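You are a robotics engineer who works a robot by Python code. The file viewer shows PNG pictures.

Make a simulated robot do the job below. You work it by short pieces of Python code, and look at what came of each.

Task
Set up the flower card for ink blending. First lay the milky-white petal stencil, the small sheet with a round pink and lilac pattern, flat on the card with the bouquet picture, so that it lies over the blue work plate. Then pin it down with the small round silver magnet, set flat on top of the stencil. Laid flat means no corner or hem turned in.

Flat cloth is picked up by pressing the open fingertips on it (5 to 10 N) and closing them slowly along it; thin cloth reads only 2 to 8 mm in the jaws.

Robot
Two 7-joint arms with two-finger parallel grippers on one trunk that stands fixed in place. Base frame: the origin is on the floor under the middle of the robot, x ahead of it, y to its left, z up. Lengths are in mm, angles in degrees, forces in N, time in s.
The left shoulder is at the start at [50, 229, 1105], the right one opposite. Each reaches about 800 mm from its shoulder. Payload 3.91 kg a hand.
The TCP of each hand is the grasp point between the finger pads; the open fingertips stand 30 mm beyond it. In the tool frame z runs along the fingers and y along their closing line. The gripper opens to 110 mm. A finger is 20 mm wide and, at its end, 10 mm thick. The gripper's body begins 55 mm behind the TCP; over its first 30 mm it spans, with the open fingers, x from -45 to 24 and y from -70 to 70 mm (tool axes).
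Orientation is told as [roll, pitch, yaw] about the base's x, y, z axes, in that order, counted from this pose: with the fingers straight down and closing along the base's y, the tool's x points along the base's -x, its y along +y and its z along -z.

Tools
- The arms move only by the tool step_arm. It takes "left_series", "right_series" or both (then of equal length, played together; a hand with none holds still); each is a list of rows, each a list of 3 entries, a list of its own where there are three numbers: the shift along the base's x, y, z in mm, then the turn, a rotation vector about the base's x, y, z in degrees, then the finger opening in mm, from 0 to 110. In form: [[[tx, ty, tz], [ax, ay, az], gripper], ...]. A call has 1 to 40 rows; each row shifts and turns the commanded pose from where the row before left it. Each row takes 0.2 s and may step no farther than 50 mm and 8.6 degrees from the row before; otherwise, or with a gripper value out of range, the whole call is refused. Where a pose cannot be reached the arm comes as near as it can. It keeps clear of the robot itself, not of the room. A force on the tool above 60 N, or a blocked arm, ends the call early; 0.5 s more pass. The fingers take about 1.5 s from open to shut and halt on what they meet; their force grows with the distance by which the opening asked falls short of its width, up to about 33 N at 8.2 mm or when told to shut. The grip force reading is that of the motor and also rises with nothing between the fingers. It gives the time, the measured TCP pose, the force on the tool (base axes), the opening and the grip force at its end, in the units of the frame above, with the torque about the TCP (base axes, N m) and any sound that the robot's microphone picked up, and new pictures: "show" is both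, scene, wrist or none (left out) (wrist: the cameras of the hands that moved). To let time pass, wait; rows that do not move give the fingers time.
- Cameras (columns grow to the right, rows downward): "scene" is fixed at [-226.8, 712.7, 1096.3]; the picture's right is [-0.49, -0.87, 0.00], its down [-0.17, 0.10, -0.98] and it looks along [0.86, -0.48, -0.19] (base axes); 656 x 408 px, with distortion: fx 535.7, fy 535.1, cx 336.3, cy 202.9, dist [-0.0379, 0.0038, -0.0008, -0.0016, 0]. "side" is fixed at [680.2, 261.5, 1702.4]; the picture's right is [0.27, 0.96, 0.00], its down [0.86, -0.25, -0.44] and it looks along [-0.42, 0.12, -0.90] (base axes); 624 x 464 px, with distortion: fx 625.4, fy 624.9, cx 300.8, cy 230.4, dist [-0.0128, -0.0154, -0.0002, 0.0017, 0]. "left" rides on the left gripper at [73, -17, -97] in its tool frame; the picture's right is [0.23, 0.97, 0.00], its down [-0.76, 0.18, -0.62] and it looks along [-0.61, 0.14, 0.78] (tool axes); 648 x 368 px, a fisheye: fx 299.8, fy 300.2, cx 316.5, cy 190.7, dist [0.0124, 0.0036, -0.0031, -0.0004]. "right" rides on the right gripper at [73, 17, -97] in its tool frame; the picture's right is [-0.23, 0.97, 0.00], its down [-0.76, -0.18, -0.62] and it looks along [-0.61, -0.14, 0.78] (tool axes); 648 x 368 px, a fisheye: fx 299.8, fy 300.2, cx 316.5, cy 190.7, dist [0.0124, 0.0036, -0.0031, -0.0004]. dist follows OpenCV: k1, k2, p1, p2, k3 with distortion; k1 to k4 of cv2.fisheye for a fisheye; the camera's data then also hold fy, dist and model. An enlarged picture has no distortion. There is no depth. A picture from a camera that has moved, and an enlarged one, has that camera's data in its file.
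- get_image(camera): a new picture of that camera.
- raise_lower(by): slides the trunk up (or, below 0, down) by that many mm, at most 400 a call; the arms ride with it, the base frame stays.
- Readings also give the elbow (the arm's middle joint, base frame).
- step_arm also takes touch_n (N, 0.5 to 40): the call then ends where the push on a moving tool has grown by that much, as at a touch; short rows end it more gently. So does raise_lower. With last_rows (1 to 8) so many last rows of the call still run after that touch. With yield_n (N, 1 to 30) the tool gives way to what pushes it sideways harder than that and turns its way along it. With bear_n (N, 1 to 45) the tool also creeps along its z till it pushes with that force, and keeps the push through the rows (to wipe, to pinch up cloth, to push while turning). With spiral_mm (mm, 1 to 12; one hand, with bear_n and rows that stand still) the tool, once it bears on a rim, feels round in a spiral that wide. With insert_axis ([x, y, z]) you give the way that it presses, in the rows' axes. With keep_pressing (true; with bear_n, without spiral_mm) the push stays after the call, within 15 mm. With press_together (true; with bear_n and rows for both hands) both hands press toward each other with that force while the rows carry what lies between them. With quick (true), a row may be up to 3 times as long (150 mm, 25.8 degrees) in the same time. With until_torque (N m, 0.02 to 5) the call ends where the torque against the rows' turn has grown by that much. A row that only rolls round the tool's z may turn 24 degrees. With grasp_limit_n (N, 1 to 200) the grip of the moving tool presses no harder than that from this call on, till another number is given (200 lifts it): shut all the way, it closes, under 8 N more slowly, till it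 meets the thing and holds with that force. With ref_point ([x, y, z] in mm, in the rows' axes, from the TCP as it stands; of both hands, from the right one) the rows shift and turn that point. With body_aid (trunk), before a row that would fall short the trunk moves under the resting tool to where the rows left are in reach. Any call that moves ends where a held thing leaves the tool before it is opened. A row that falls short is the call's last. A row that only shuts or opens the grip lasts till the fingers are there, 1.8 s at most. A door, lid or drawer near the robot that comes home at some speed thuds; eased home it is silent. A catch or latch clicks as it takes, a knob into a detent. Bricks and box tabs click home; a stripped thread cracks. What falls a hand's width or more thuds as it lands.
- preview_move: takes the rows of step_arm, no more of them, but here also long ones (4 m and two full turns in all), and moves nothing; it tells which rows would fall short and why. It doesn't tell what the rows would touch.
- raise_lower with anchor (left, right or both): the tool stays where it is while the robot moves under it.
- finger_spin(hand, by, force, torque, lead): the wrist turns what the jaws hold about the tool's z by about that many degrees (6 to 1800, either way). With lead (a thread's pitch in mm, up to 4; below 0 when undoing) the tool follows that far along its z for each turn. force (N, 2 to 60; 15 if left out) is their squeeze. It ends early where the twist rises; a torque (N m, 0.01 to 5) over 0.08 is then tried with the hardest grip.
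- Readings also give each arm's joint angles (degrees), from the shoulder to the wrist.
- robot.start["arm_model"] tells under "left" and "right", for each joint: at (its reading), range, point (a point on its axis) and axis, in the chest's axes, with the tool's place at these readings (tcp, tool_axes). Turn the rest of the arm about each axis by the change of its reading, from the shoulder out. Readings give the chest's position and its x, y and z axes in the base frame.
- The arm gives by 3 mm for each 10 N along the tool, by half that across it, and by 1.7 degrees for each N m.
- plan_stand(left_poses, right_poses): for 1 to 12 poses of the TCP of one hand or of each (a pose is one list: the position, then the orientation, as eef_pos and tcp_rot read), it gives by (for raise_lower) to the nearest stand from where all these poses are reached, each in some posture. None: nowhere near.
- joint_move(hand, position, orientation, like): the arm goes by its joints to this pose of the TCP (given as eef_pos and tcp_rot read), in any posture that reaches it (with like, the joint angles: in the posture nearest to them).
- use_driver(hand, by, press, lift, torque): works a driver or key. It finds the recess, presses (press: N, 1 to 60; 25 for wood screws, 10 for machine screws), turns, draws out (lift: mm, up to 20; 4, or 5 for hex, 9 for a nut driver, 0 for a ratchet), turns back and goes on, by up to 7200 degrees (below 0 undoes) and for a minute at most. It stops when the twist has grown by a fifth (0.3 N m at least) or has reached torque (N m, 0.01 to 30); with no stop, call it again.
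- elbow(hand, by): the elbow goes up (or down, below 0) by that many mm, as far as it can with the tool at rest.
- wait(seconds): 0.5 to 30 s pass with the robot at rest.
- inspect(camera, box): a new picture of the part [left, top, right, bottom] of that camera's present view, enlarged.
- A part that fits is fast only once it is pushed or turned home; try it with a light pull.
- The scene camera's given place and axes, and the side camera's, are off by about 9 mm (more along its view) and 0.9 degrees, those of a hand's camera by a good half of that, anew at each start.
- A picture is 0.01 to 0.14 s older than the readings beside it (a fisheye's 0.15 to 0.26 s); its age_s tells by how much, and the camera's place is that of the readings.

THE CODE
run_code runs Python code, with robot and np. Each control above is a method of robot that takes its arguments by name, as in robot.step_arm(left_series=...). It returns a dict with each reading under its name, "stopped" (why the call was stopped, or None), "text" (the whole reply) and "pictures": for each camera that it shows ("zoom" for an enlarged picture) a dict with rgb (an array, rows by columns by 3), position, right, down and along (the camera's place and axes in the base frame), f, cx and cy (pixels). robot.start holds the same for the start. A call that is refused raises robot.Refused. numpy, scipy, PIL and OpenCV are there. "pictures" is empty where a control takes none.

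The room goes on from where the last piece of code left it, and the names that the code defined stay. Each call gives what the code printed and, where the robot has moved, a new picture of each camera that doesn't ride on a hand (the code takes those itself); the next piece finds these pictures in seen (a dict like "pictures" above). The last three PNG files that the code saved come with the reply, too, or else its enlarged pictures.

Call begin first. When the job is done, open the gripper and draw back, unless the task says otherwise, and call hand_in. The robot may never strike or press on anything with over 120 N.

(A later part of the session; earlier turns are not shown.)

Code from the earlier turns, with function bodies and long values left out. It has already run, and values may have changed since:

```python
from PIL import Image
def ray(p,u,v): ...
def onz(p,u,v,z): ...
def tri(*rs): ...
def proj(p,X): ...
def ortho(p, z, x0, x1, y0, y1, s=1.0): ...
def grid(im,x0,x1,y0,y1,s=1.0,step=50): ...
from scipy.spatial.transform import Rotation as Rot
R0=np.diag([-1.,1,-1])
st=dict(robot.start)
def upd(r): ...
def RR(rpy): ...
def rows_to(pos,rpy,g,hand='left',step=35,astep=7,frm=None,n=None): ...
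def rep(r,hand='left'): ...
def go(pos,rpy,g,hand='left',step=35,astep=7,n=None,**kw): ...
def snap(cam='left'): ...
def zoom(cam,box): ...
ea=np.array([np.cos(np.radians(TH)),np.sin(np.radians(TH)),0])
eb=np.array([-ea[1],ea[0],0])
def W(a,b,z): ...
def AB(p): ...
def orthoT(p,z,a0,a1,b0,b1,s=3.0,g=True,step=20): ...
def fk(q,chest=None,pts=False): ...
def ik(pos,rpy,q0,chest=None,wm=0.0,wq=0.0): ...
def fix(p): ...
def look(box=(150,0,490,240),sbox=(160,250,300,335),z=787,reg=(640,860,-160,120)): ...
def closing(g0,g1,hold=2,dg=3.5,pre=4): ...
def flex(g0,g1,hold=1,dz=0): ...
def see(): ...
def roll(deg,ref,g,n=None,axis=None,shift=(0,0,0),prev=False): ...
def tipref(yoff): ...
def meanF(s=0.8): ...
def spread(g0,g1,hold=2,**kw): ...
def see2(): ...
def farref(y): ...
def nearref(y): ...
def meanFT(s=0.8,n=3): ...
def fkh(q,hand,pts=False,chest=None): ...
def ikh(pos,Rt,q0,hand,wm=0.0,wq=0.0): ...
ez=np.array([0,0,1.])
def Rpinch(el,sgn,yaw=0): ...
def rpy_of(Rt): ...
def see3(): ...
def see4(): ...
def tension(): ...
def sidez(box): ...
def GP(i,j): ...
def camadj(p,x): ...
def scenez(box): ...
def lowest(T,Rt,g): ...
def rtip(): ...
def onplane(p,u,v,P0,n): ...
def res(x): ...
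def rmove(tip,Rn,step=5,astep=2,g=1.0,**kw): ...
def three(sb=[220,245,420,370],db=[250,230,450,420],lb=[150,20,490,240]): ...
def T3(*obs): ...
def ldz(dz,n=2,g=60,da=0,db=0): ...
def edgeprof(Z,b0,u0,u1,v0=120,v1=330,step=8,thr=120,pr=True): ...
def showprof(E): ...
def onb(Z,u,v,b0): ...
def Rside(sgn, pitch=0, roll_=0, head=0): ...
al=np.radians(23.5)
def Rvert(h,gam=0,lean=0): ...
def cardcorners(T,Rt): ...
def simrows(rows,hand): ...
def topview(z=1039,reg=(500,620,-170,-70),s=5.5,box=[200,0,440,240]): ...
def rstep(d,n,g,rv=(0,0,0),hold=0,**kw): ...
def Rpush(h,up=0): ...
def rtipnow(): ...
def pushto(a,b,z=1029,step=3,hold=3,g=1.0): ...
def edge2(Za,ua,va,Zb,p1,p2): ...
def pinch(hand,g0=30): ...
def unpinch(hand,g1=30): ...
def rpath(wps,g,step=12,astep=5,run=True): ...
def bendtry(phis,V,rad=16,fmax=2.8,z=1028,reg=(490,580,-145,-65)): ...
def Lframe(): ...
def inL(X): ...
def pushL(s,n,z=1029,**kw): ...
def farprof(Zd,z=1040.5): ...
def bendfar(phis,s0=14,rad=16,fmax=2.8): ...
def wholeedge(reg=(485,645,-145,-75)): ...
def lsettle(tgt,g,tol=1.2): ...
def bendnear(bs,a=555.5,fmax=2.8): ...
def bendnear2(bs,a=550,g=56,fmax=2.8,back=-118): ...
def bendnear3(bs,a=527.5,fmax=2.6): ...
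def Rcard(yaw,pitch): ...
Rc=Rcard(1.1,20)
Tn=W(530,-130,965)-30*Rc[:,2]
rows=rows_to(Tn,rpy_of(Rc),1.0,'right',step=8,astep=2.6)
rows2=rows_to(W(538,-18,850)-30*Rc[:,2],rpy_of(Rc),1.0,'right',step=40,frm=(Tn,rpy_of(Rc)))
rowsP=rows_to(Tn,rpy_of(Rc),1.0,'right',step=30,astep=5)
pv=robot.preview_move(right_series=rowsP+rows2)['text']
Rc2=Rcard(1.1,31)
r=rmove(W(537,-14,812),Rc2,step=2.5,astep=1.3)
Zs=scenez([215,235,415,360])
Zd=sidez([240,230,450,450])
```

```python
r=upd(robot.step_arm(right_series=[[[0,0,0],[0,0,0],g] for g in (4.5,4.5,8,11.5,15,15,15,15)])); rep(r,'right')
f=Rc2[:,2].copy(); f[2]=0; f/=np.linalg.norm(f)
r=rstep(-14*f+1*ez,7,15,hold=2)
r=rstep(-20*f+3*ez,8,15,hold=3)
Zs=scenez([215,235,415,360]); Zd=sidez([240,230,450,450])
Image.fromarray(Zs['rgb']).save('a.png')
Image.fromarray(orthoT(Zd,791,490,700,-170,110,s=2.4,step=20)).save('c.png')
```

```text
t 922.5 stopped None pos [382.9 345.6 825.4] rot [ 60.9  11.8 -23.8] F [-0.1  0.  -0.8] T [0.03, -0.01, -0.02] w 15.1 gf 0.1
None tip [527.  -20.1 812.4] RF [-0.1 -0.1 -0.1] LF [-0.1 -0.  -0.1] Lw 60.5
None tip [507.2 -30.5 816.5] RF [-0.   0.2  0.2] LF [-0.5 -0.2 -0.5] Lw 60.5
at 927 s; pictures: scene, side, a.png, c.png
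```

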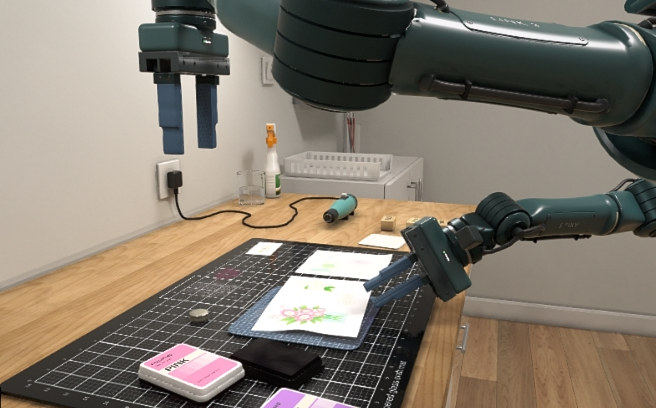

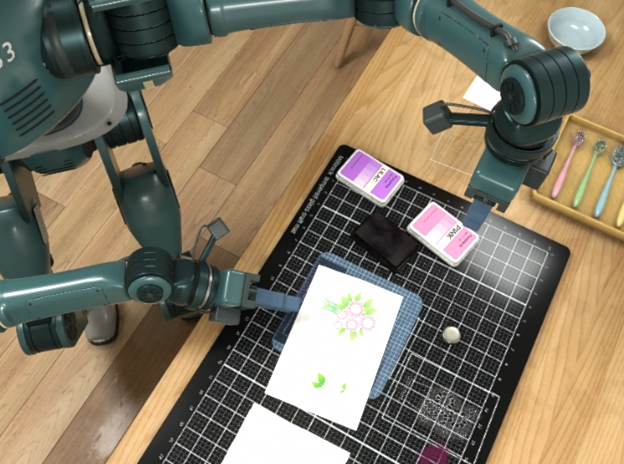

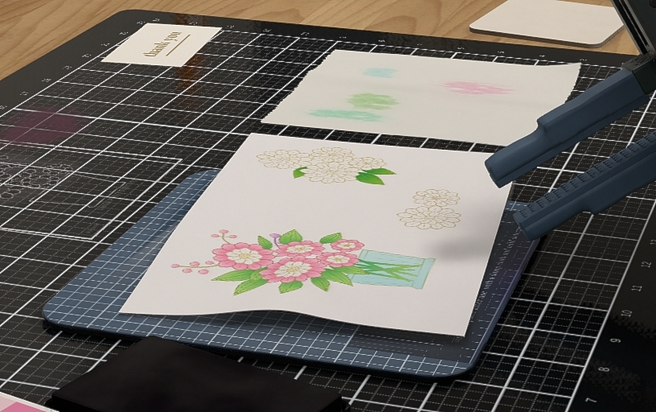

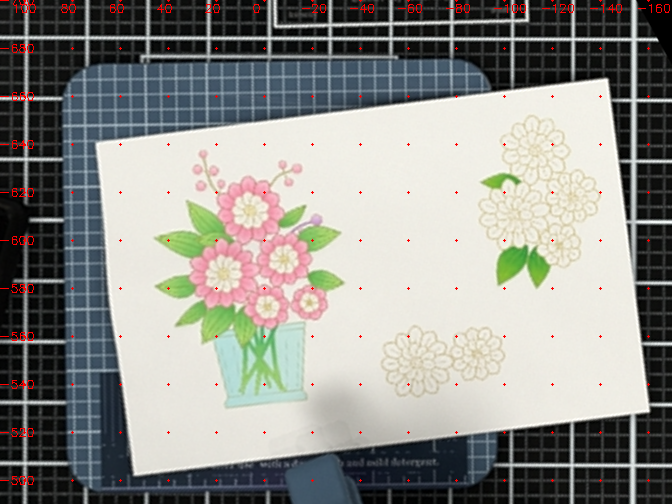

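```python
r=rstep(-25*f+40*ez,6,15)
r=rpath([(W(450,-150,930),Rc2),(W(420,-330,980),Rc2)],40,step=20)
r=go(W(600,20,960),[0,0,52],110,step=25); assert not r['stopped']
P=fix(snap()); Zl=fix(zoom('left',[130,0,510,260]))
Image.fromarray(orthoT(Zl,791.5,480,690,-110,100,s=3.5,step=20)).save('c.png')
Zs=scenez([235,285,375,355]); Image.fromarray(Zs['rgb']).save('a.png')
Image.fromarray(Zl['rgb']).save('b.png')
```

```text
None tip [486.4 -41.1 855.1]  Lw 60.5
None [ 420.3 -331.   981.5] [70.8, 30.5, -68.1, 96.0, -89.1, 42.7, -94.9] Lw 60.5
t 934.1 stopped None pos [410.4 439.4 960.9] rot [ 0.   0.1 52.2] F [-0.3 -0.4  0.1] T [0.01, 0.01, 0.02] w 109.7 gf 0.1
at 934 s; pictures: scene, side, c.png, a.png, b.png
```

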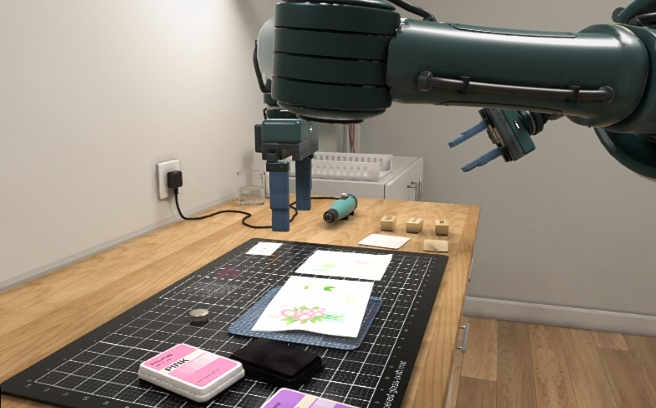

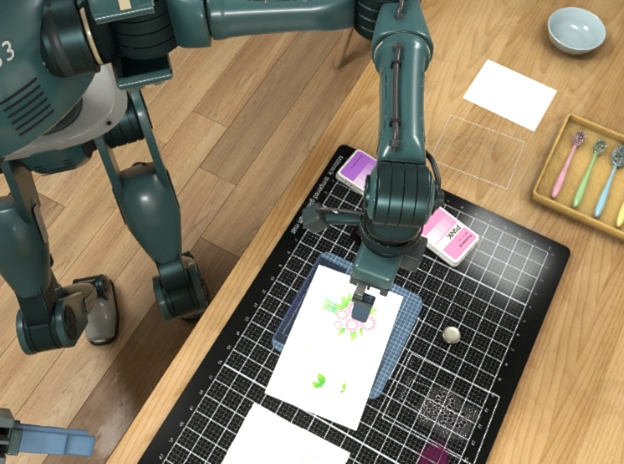

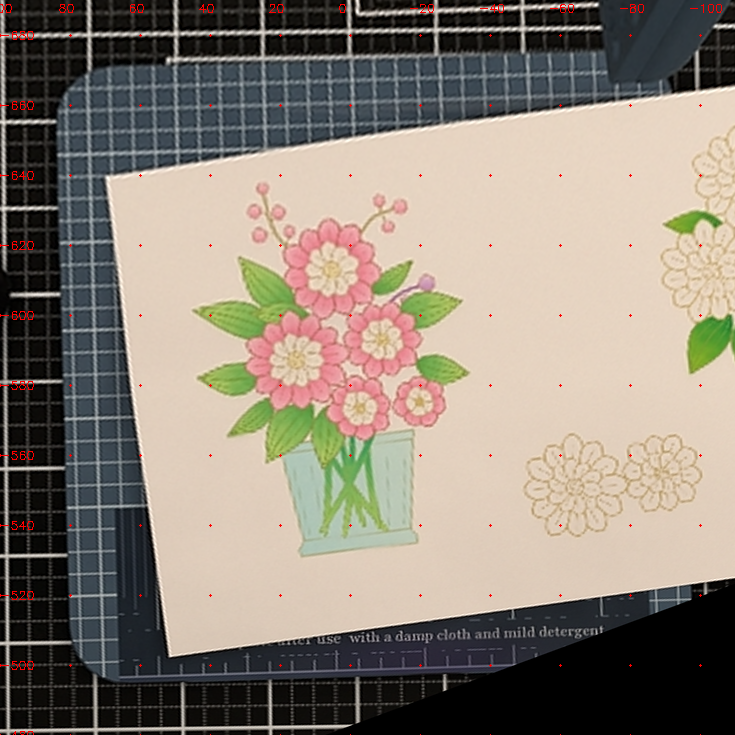

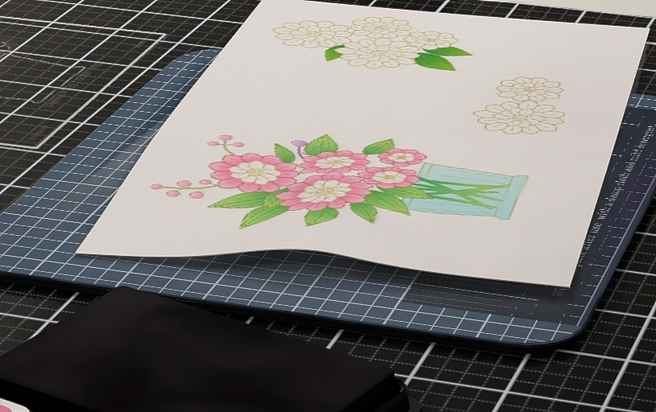

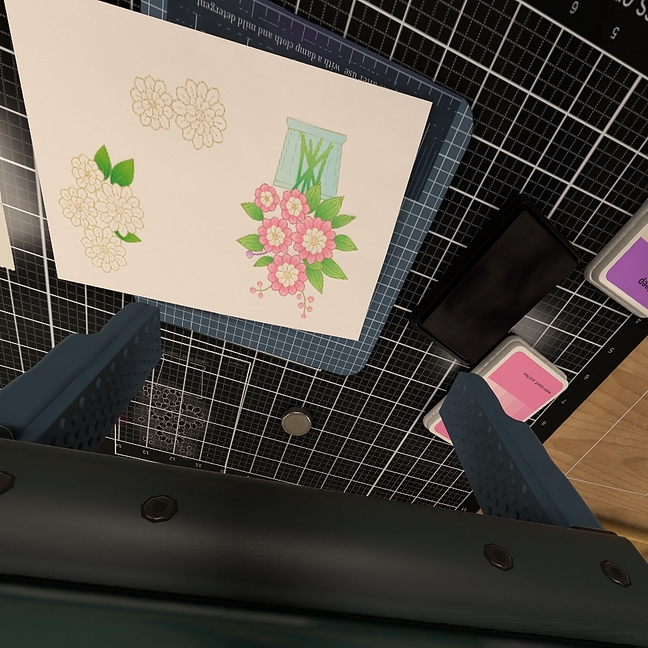

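```python
Zd=sidez([240,230,450,450]); Image.fromarray(Zd['rgb']).save('b.png')
for nm,s_,l_ in [('farL',(76,254),(358,340)),('nearL',(570,287),(432,101)),('big flower',(322,188),(315,241)),('top flower',(251,172),(287,274)),('right flower',(325,162),(275,235)),('vase baseL',(511,219),(347,135)),('vase baseR',(528,177),(288,117)),('outline1',(518,117),(198,113)),('outline2',(379,49),(120,210))]:
    print(nm,T3((Zs,*s_),(Zl,*l_)))
for (u,v) in [(150,257),(220,255),(300,250),(380,262),(470,277)]:
    print(AB(edge2(Zs,u,v,Zl,(358,340),(432,101))))
for (u,v) in [(120,193),(170,128),(220,57)]:
    print('far edge',AB(edge2(Zs,u,v,Zl,(358,340),(57,278))))
```

```text
farL (array([639.8,  70.5, 790.7]), array([0.2, 0.2]))
nearL (array([502.4,  51.5, 792.2]), array([0.2, 0.2]))
big flower (array([586.7,  16.1, 794.7]), array([0.3, 0.3]))
top flower (array([613.1,   5.5, 791.8]), array([0.5, 0.5]))
right flower (array([593.9,  -8.7, 791.7]), array([1.3, 1.3]))
vase baseL (array([530.4,  14.3, 792.1]), array([0.5, 0.5]))
vase baseR (array([534.5, -18.9, 790.7]), array([0.4, 0.4]))
outline1 (array([550.4, -65.5, 789.8]), array([0., 0.]))
outline2 (array([ 611.4, -102.8,  792.6]), array([1.1, 1.1]))
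[618.9  67.5 791.5]
[599.2  64.4 793.5]
[577.   60.7 796.5]
[554.7  58.  795. ]
[529.8  55.1 792.8]
far edge [645.1  30.5 791.5]
far edge [655.9 -30.5 786.5]
far edge [665.3 -94.6 786.2]
at 934 s; pictures: b.png
```

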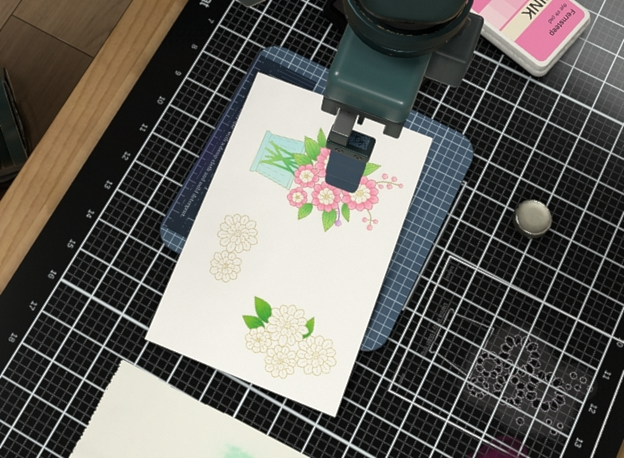

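```python
r=go(W(755,-53,880),[0,0,47],110,step=20); assert not r['stopped']
print(r['left_joint angles'],r['chest position'])
P=fix(snap()); Zl=fix(zoom('left',[110,0,530,260]))
Image.fromarray(orthoT(P,787.3,670,850,-130,25,s=4.5,step=10)).save('c.png')
Image.fromarray(Zl['rgb']).save('b.png')
```

```text
t 936.6 stopped None pos [569.5 496.9 879. ] rot [-0.4  0.1 47. ] F [-0.8 -0.6  1. ] T [0.02, -0.04, 0.04] w 109.7 gf 0.0
[90.1, 46.7, -100.5, 40.2, 98.3, -83.3, 39.9] [0.8, -0.7, 1104.4]
at 937 s; pictures: scene, side, c.png, b.png
```

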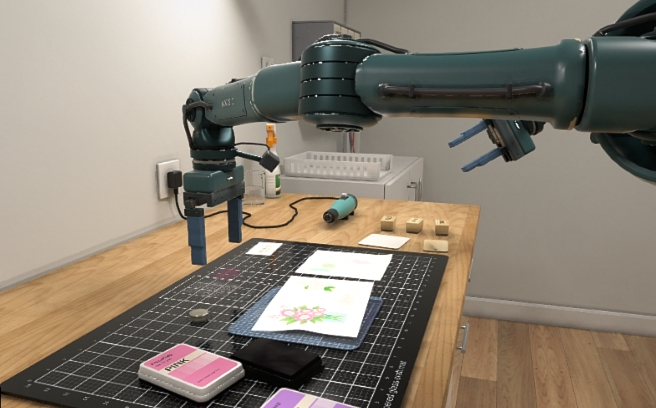

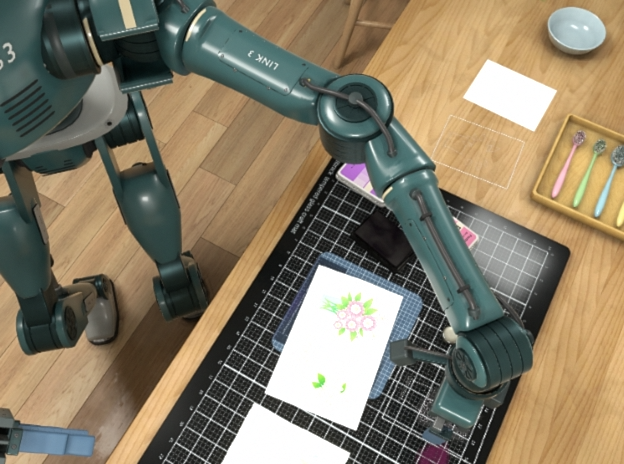

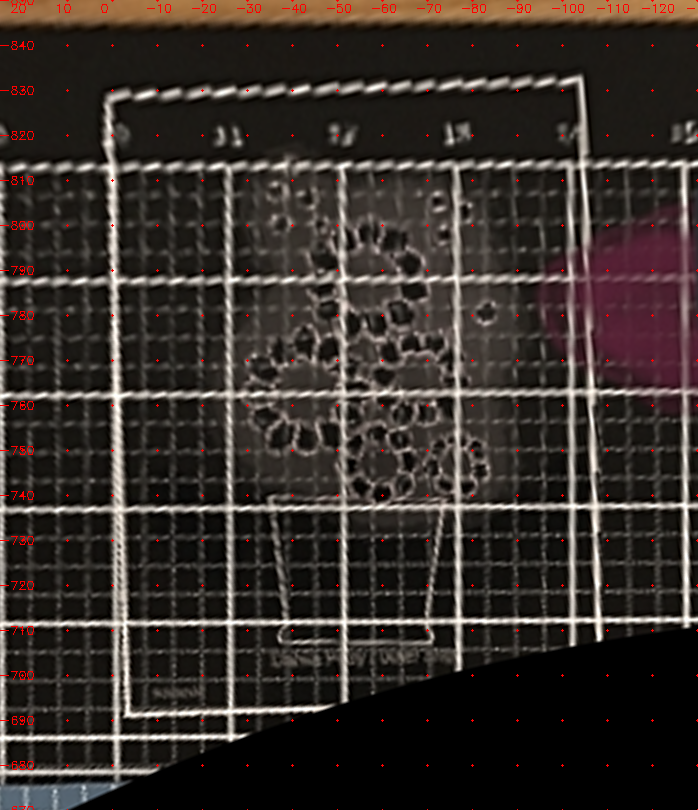

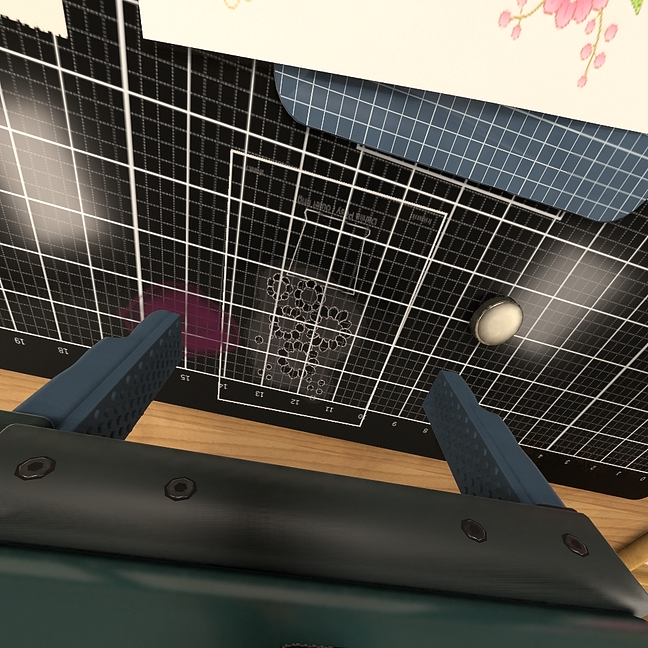

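```python
SP=W(760.5,-53.7,823)
print(robot.preview_move(left_series=rows_to(W(760.5,-53.7,815),[0,0,46.9],110,'left',step=10))['text'])
r=go(SP,[0,0,46.9],110,step=8); lsettle(SP,110,tol=0.9); print(st['left_tcp_rot'],st['left_joint angles'])
P=fix(snap()); 
Image.fromarray(orthoT(P,787.3,715,815,-130,25,s=4.5,step=10)).save('c.png')
Image.fromarray(P['rgb']).save('b.png')
```

```text
every row is in reach
t 938.6 stopped None pos [577.  499.2 823.9] rot [ 0.2  0.1 47. ] F [-1.   0.2  0. ] T [-0.01, 0.02, 0.01] w 109.7 gf 0.1
[760.6 -54.7 822.2]
[0.2, 0.0, 47.0] [82.6, 41.8, -98.4, 30.7, 98.6, -78.6, 35.3]
at 940 s; pictures: scene, side, c.png, b.png
```

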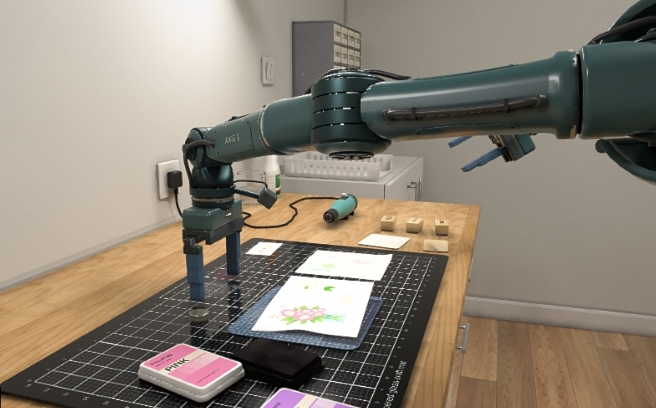

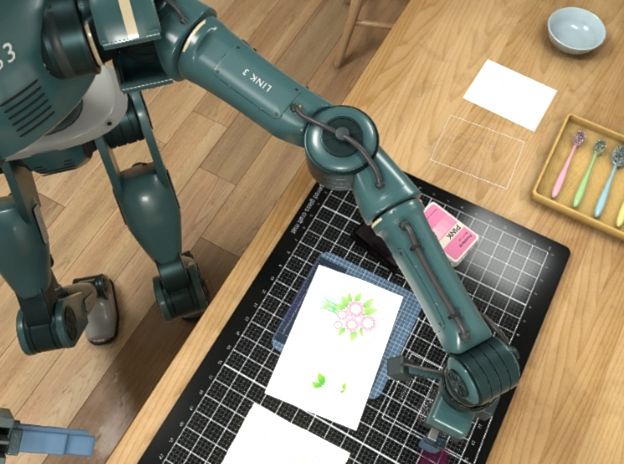

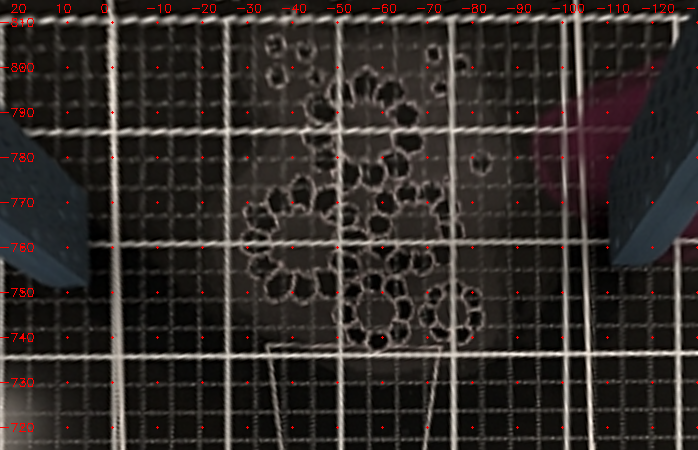

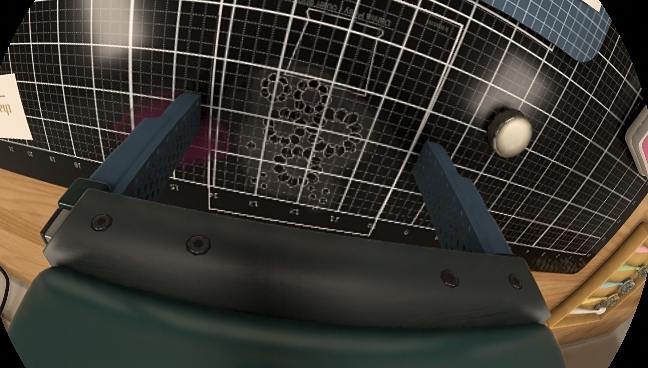

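```python
r=upd(robot.step_arm(left_series=[[[0,0,-1.0],[0,0,0],110]]*8,touch_n=2.5,grasp_limit_n=200)); rep(r); print(AB(r['left_eef_pos']))
rows=closing(110,80,hold=2,dg=3.5,pre=5); print(len(rows))
r=upd(robot.step_arm(left_series=rows,bear_n=6)); rep(r); print(AB(r['left_eef_pos']))
Zl=fix(zoom('left',[110,0,530,260])); Image.fromarray(Zl['rgb']).save('b.png')
Zs=scenez([150,240,280,330]); Image.fromarray(Zs['rgb']).save('a.png')
```

```text
t 942.7 stopped stopped in row 8 (left hand): the force on the tool changed by as much as was asked; the commanded pose now lies on the row's line, as far along as the tool got pos [575.8 499.8 815.1] rot [ 0.1  0.  47. ] F [-0.4 -1.5  0. ] T [-0.05, -0.02, 0.01] w 109.8 gf 0.0
[760.6 -53.7 815.1]
23
t 948.7 stopped None pos [575.5 499.5 815. ] rot [-0.1  0.  46.8] F [0.6 0.2 4.8] T [-0.01, 0.05, 0.0] w 79.3 gf 0.6
[760.1 -53.7 815. ]
at 949 s; pictures: scene, side, b.png, a.png
```

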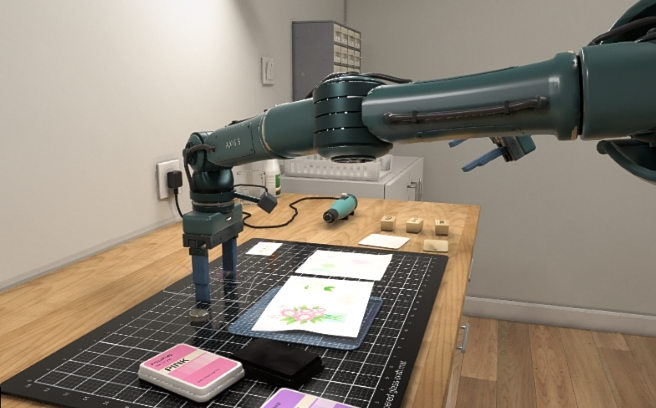

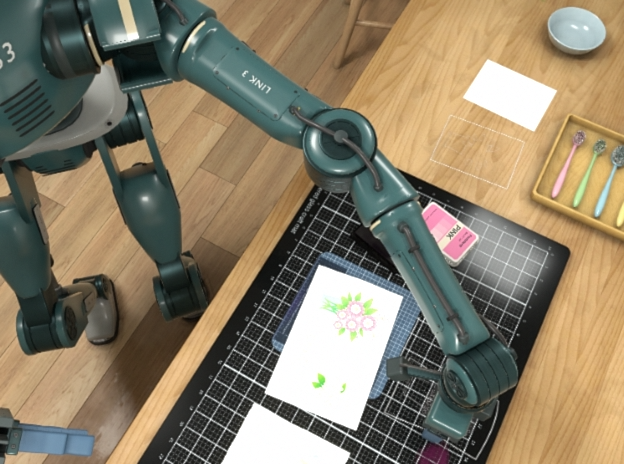

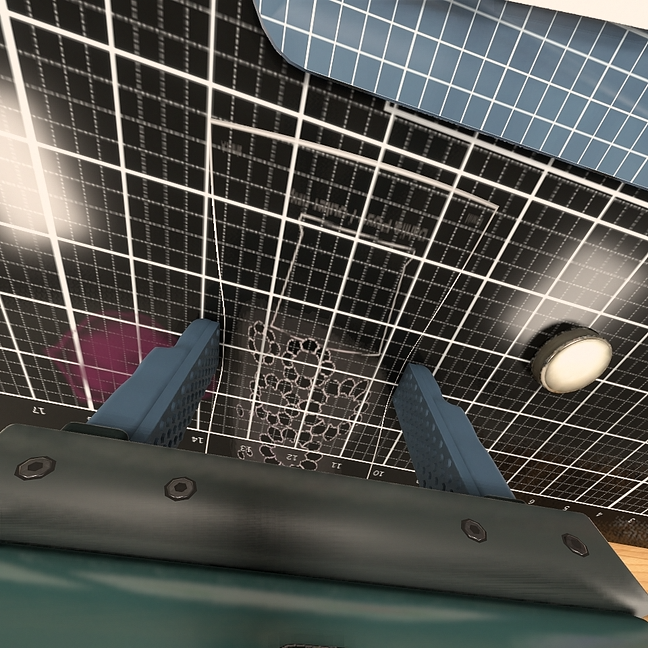

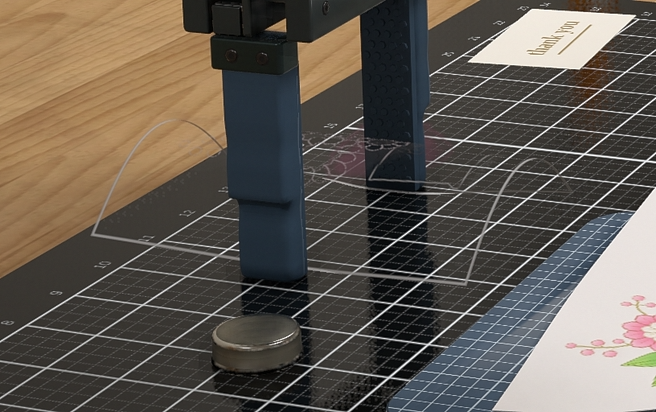

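```python
rows=closing(80,36,hold=2,dg=3.5,pre=3); print(len(rows))
r=upd(robot.step_arm(left_series=rows,bear_n=6)); rep(r); print(AB(r['left_eef_pos']))
r=upd(robot.step_arm(left_series=[[[0,0,2.0],[0,0,0],36]]*4+[[[0,0,4.0],[0,0,0],36]]*4+[[[0,0,0],[0,0,0],36]]*2)); rep(r); print(AB(r['left_eef_pos']))
Zl=fix(zoom('left',[110,0,530,260])); Image.fromarray(Zl['rgb']).save('b.png')
Zs=scenez([150,230,280,320]); Image.fromarray(Zs['rgb']).save('a.png')
```

```text
29
t 957.5 stopped None pos [575.4 500.1 817. ] rot [ 0.   0.1 47. ] F [ 1.1 -0.1  5.9] T [-0.14, -0.08, 0.0] w 36.7 gf 1.3
[760.5 -53.2 817. ]
t 959.6 stopped None pos [574.8 501.2 837.4] rot [ 0.3  0.  47.1] F [-0.1  0.4  0.3] T [-0.03, -0.01, -0.03] w 36.6 gf 1.6
[760.8 -52.  837.4]
at 960 s; pictures: scene, side, b.png, a.png
```

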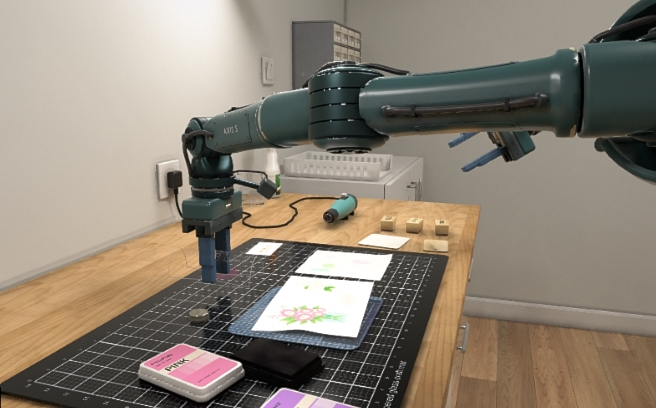

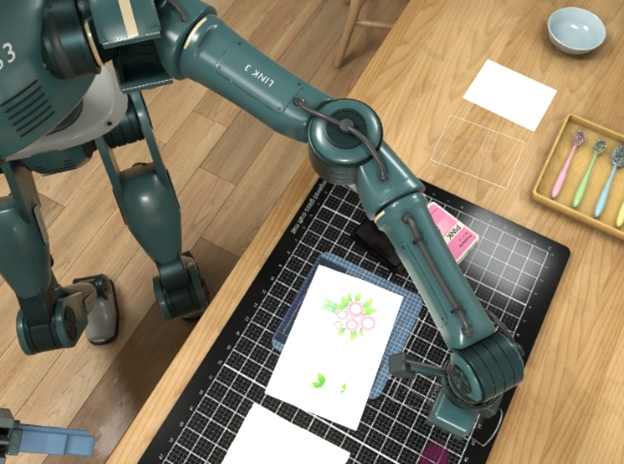

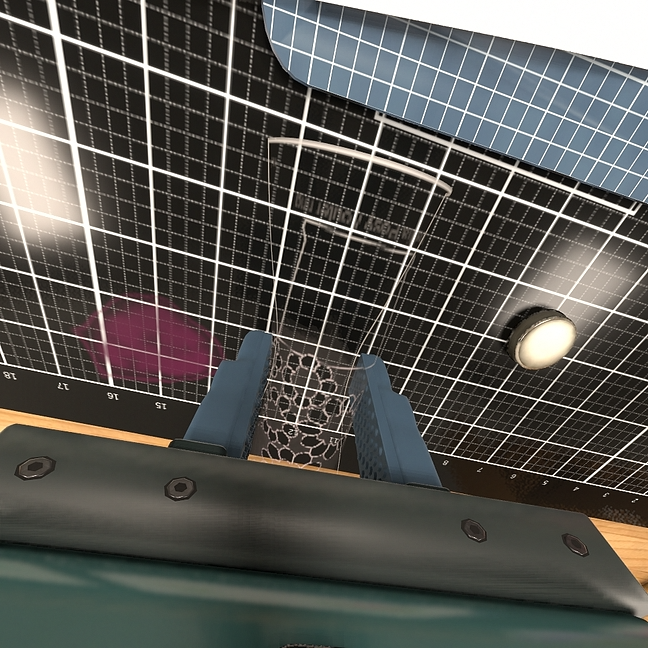

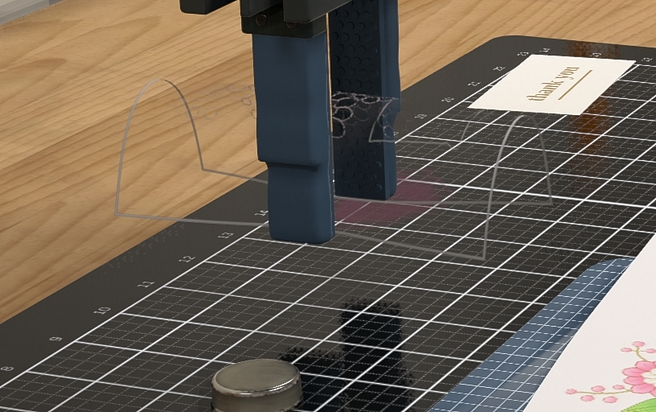

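```python
ap_=Rot.from_rotvec(ez*np.radians(8)).apply(ea)
Rrel=Rot.from_rotvec(ap_*np.radians(3))*RR([0,0,53.1]); erel=rpy_of(Rrel.as_matrix()@R0); print(erel)
r=go(W(755,-52,848),[0,0,47],36,step=4); assert not r['stopped']
r=go(W(584.8,3.1,848),erel,36,step=7,astep=1); assert not r['stopped']
r=go(W(584.8,3.1,834),erel,36,step=3); lsettle(W(584.8,3.1,834),36,tol=0.9)
P=fix(snap()); Zl=fix(zoom('left',[130,0,510,260])); Image.fromarray(Zl['rgb']).save('b.png')
Zs=scenez([225,265,385,355]); Image.fromarray(Zs['rgb']).save('a.png'); print(st['left_width'],st['left_finger_force'],st['left_tcp_rot'])
```

```text
[ 3.  -0.  53.1]
t 960.7 stopped None pos [571.4 495.9 848.8] rot [ 0.2  0.  47. ] F [-0.2 -0.5  0.6] T [0.03, 0.01, 0.03] w 36.6 gf 1.6
t 966.4 stopped None pos [409.  415.5 848.5] rot [ 2.9 -0.1 53. ] F [-0.1  0.3 -1. ] T [0.04, 0.0, 0.02] w 36.6 gf 1.4
t 967.8 stopped None pos [413.1 415.3 832.4] rot [ 2.9  0.  53. ] F [-0.5 -0.1  0.2] T [-0.01, -0.01, 0.0] w 36.6 gf 0.9
[584.2   2.4 834. ]
36.6 1.0 [2.9, 0.0, 53.0]
at 970 s; pictures: scene, side, b.png, a.png
```

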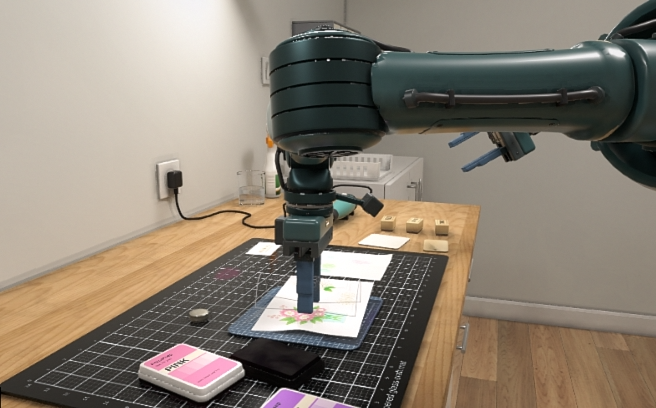

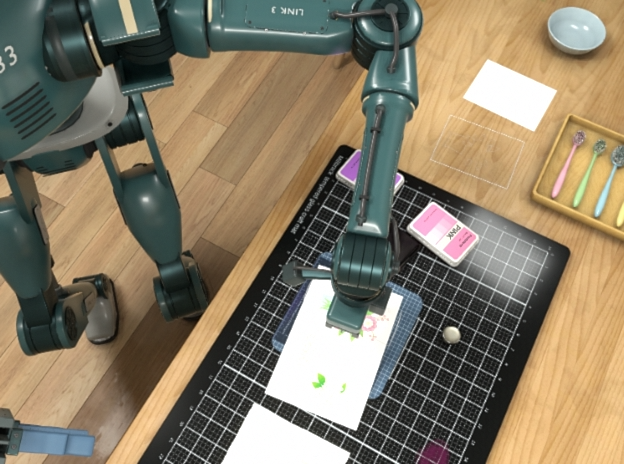

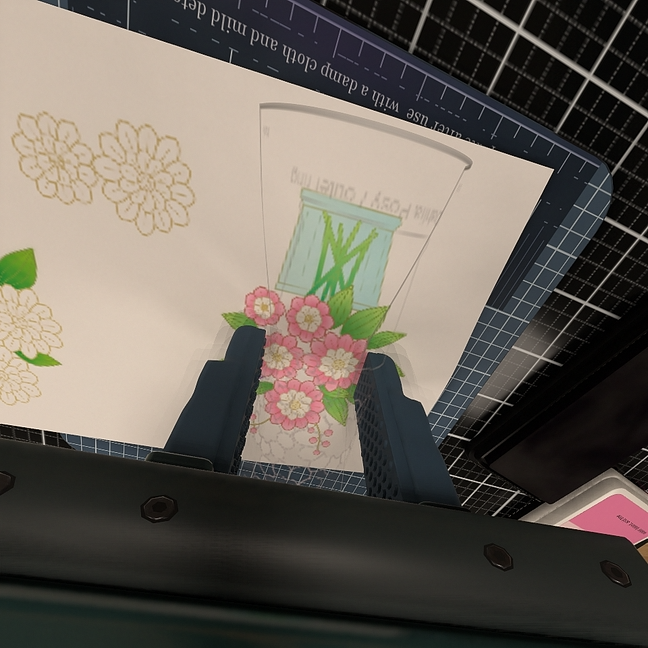

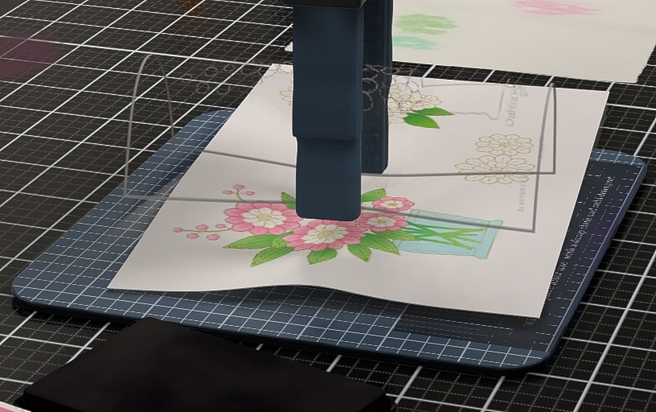

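```python
print(T3((Zs,536,232),(Zl,471,168)),T3((Zs,555,173),(Zl,260,107)))
tg=W(585,3.3,827)
d=tg-np.array(st['left_eef_pos'])
r=upd(robot.step_arm(left_series=[[list(map(float,d/5)),[0,0,0],36]]*5+[[[0,0,0],[0,0,0],36]]*3)); print(AB(r['left_eef_pos']),AB(r['left_mean force']))
Zs=scenez([245,285,365,350]); Image.fromarray(Zs['rgb']).save('a.png')
```

```text
(array([512.7,  23.2, 807.4]), array([1.2, 1.2])) (array([521.1, -34. , 804.2]), array([1.4, 1.4]))
[586.1   3.1 827.6] [-0.   0.2  0.1]
at 971 s; pictures: scene, side, a.png
```

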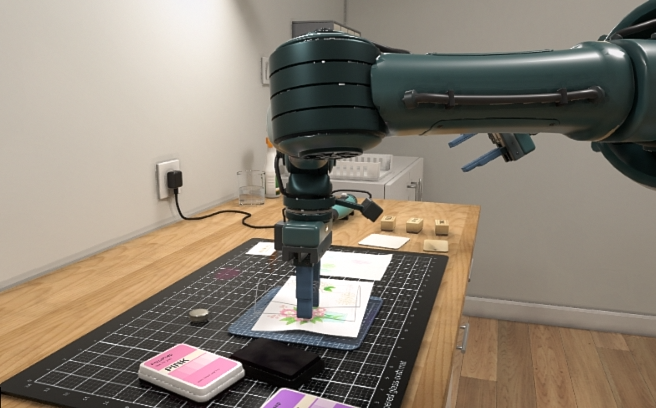

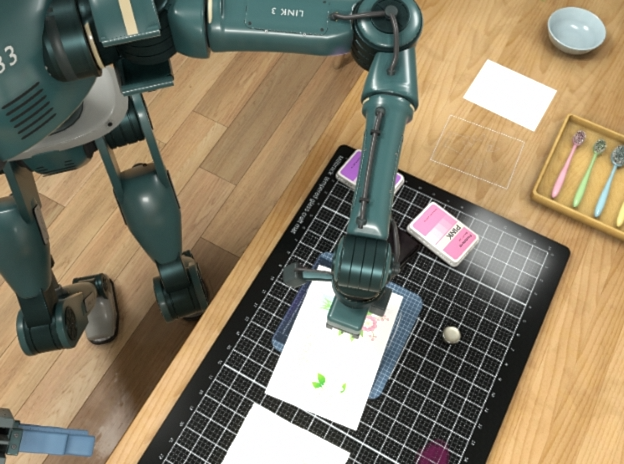

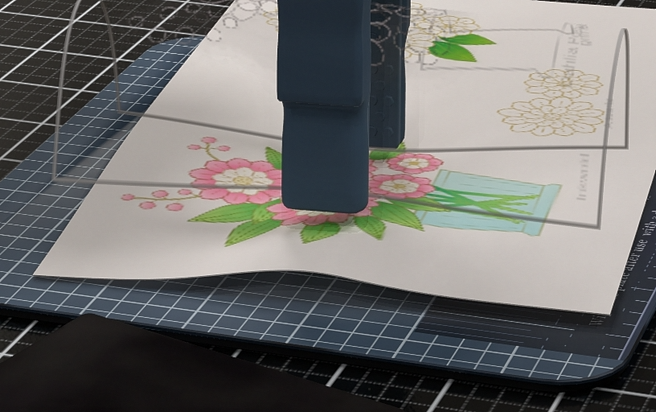

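```python
r=ldz(-1.0,n=1,g=36,da=-1.5)
rows=closing(36,75,hold=2,dg=3.5,pre=1); print(len(rows))
r=upd(robot.step_arm(left_series=rows)); rep(r); print(AB(r['left_eef_pos']))
Z0=scenez([235,280,375,355]); Image.fromarray(Z0['rgb']).save('c.png')
rows=closing(75,110,hold=2,dg=3.3,pre=1); print(len(rows))
r=upd(robot.step_arm(left_series=rows+[[[0,0,0],[0,0,0],110]]*3)); rep(r); print(AB(r['left_eef_pos']))
Zs=scenez([235,280,375,355]); Image.fromarray(Zs['rgb']).save('a.png')
Zl=fix(zoom('left',[130,0,510,260])); Image.fromarray(Zl['rgb']).save('b.png')
```

```text
None [583.1   2.8 826. ] F [-0.1  0.   0.2] RF [ 0.  -0.  -0.1]
25
t 984.2 stopped None pos [409.9 414.5 825.9] rot [ 2.9  0.  53. ] F [-0.1 -1.3  0.8] T [0.01, -0.03, -0.02] w 74.9 gf 0.9
[582.9   3.3 825.9]
23
t 999.1 stopped None pos [409.9 414.5 825.9] rot [ 2.9  0.  53. ] F [ 0.1 -0.4  1.4] T [0.01, 0.01, -0.01] w 110.1 gf 0.1
[582.9   3.3 825.9]
at 999 s; pictures: scene, side, c.png, a.png, b.png
```

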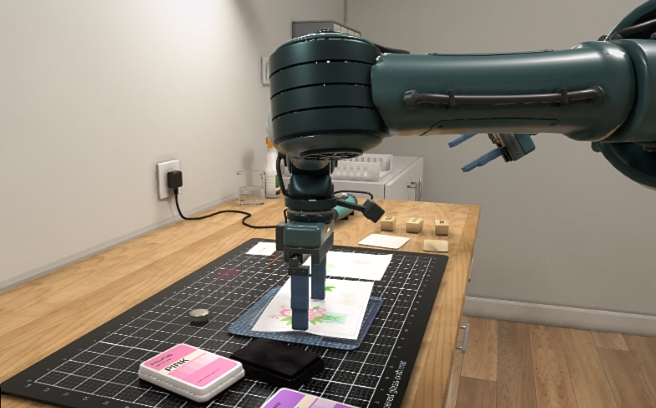

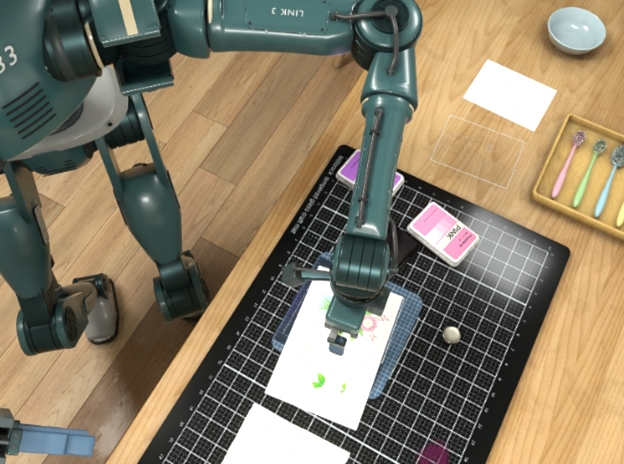

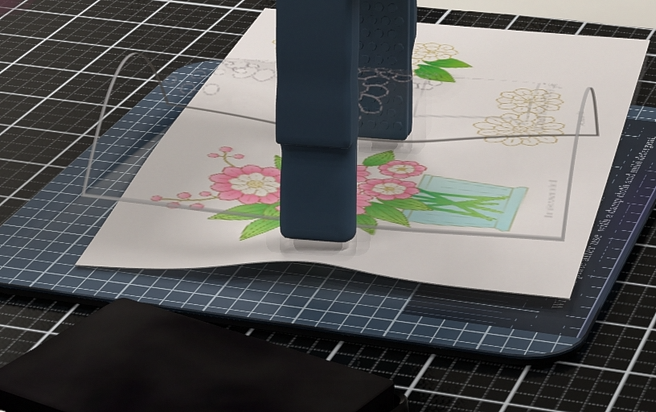

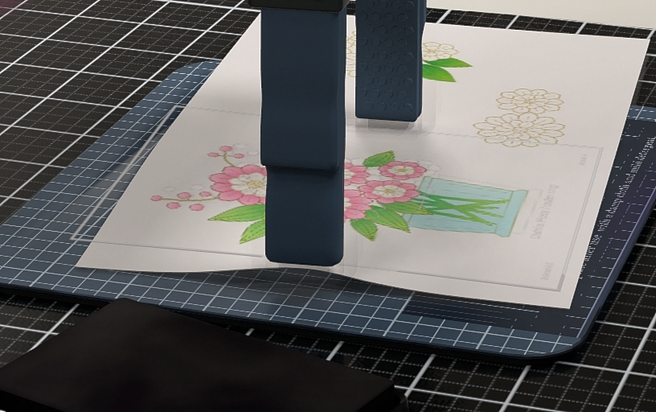

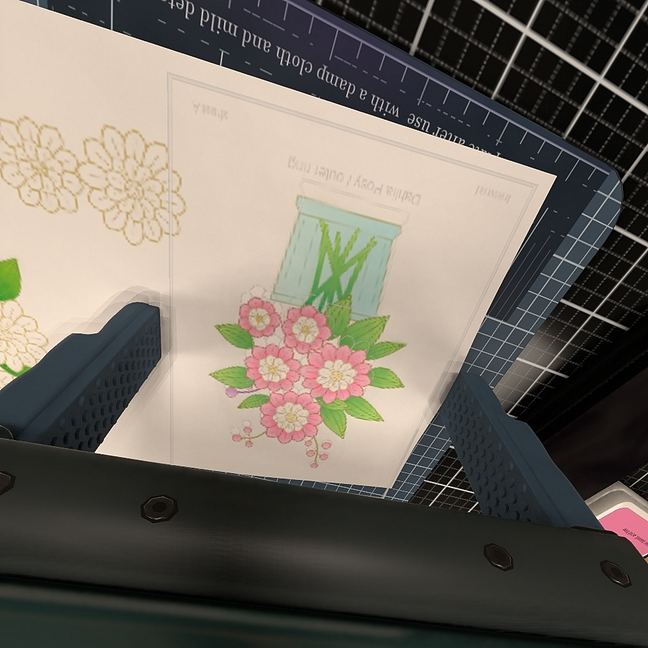

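```python
r=ldz(4,n=4,g=110); r=ldz(8,n=4,g=110)
Z0=scenez([235,280,375,355]); Image.fromarray(Z0['rgb']).save('a.png')
```

```text
None [583.4   2.8 830. ] F [-0.1 -0.   0.2] RF [-0.1 -0.1 -0.1]
None [584.6   2.6 837.1] F [0.  0.3 0.1] RF [0.1 0.2 0.2]
at 1003 s; pictures: scene, side, a.png
```

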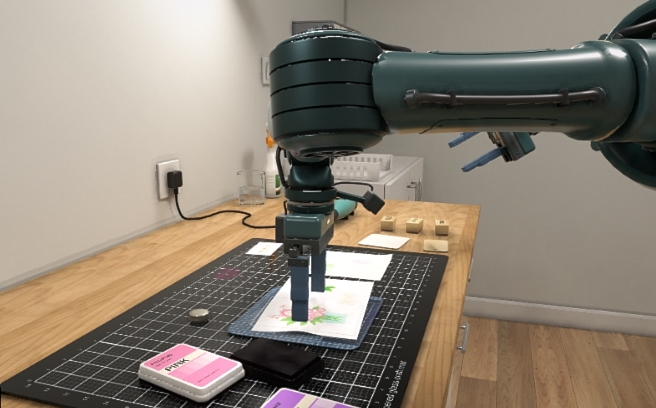

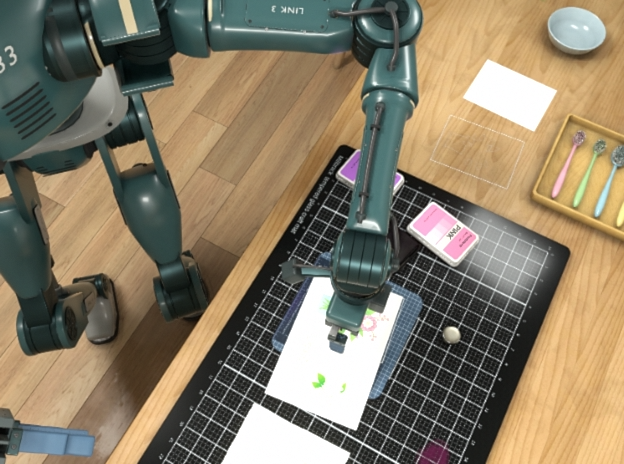

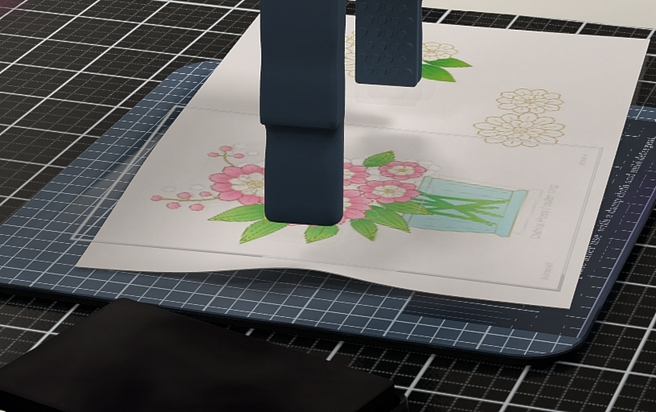

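```python
r=go(W(615,10,925),[0,0,53],110,step=15)
P=fix(snap()); Zl=fix(zoom('left',[130,0,510,260]))
Image.fromarray(orthoT(Zl,793,485,690,-100,100,s=3.6,step=20)).save('c.png')
Zs=scenez([240,290,370,350]); Image.fromarray(Zs['rgb']).save('a.png')
Image.fromarray(Zl['rgb']).save('b.png')
```

```text
t 1004.3 stopped None pos [426.3 441.3 926.5] rot [-0.1 -0.1 52.9] F [ 0.1  0.  -0.5] T [0.02, -0.01, -0.01] w 110.1 gf 0.0
at 1004 s; pictures: scene, side, c.png, a.png, b.png
```

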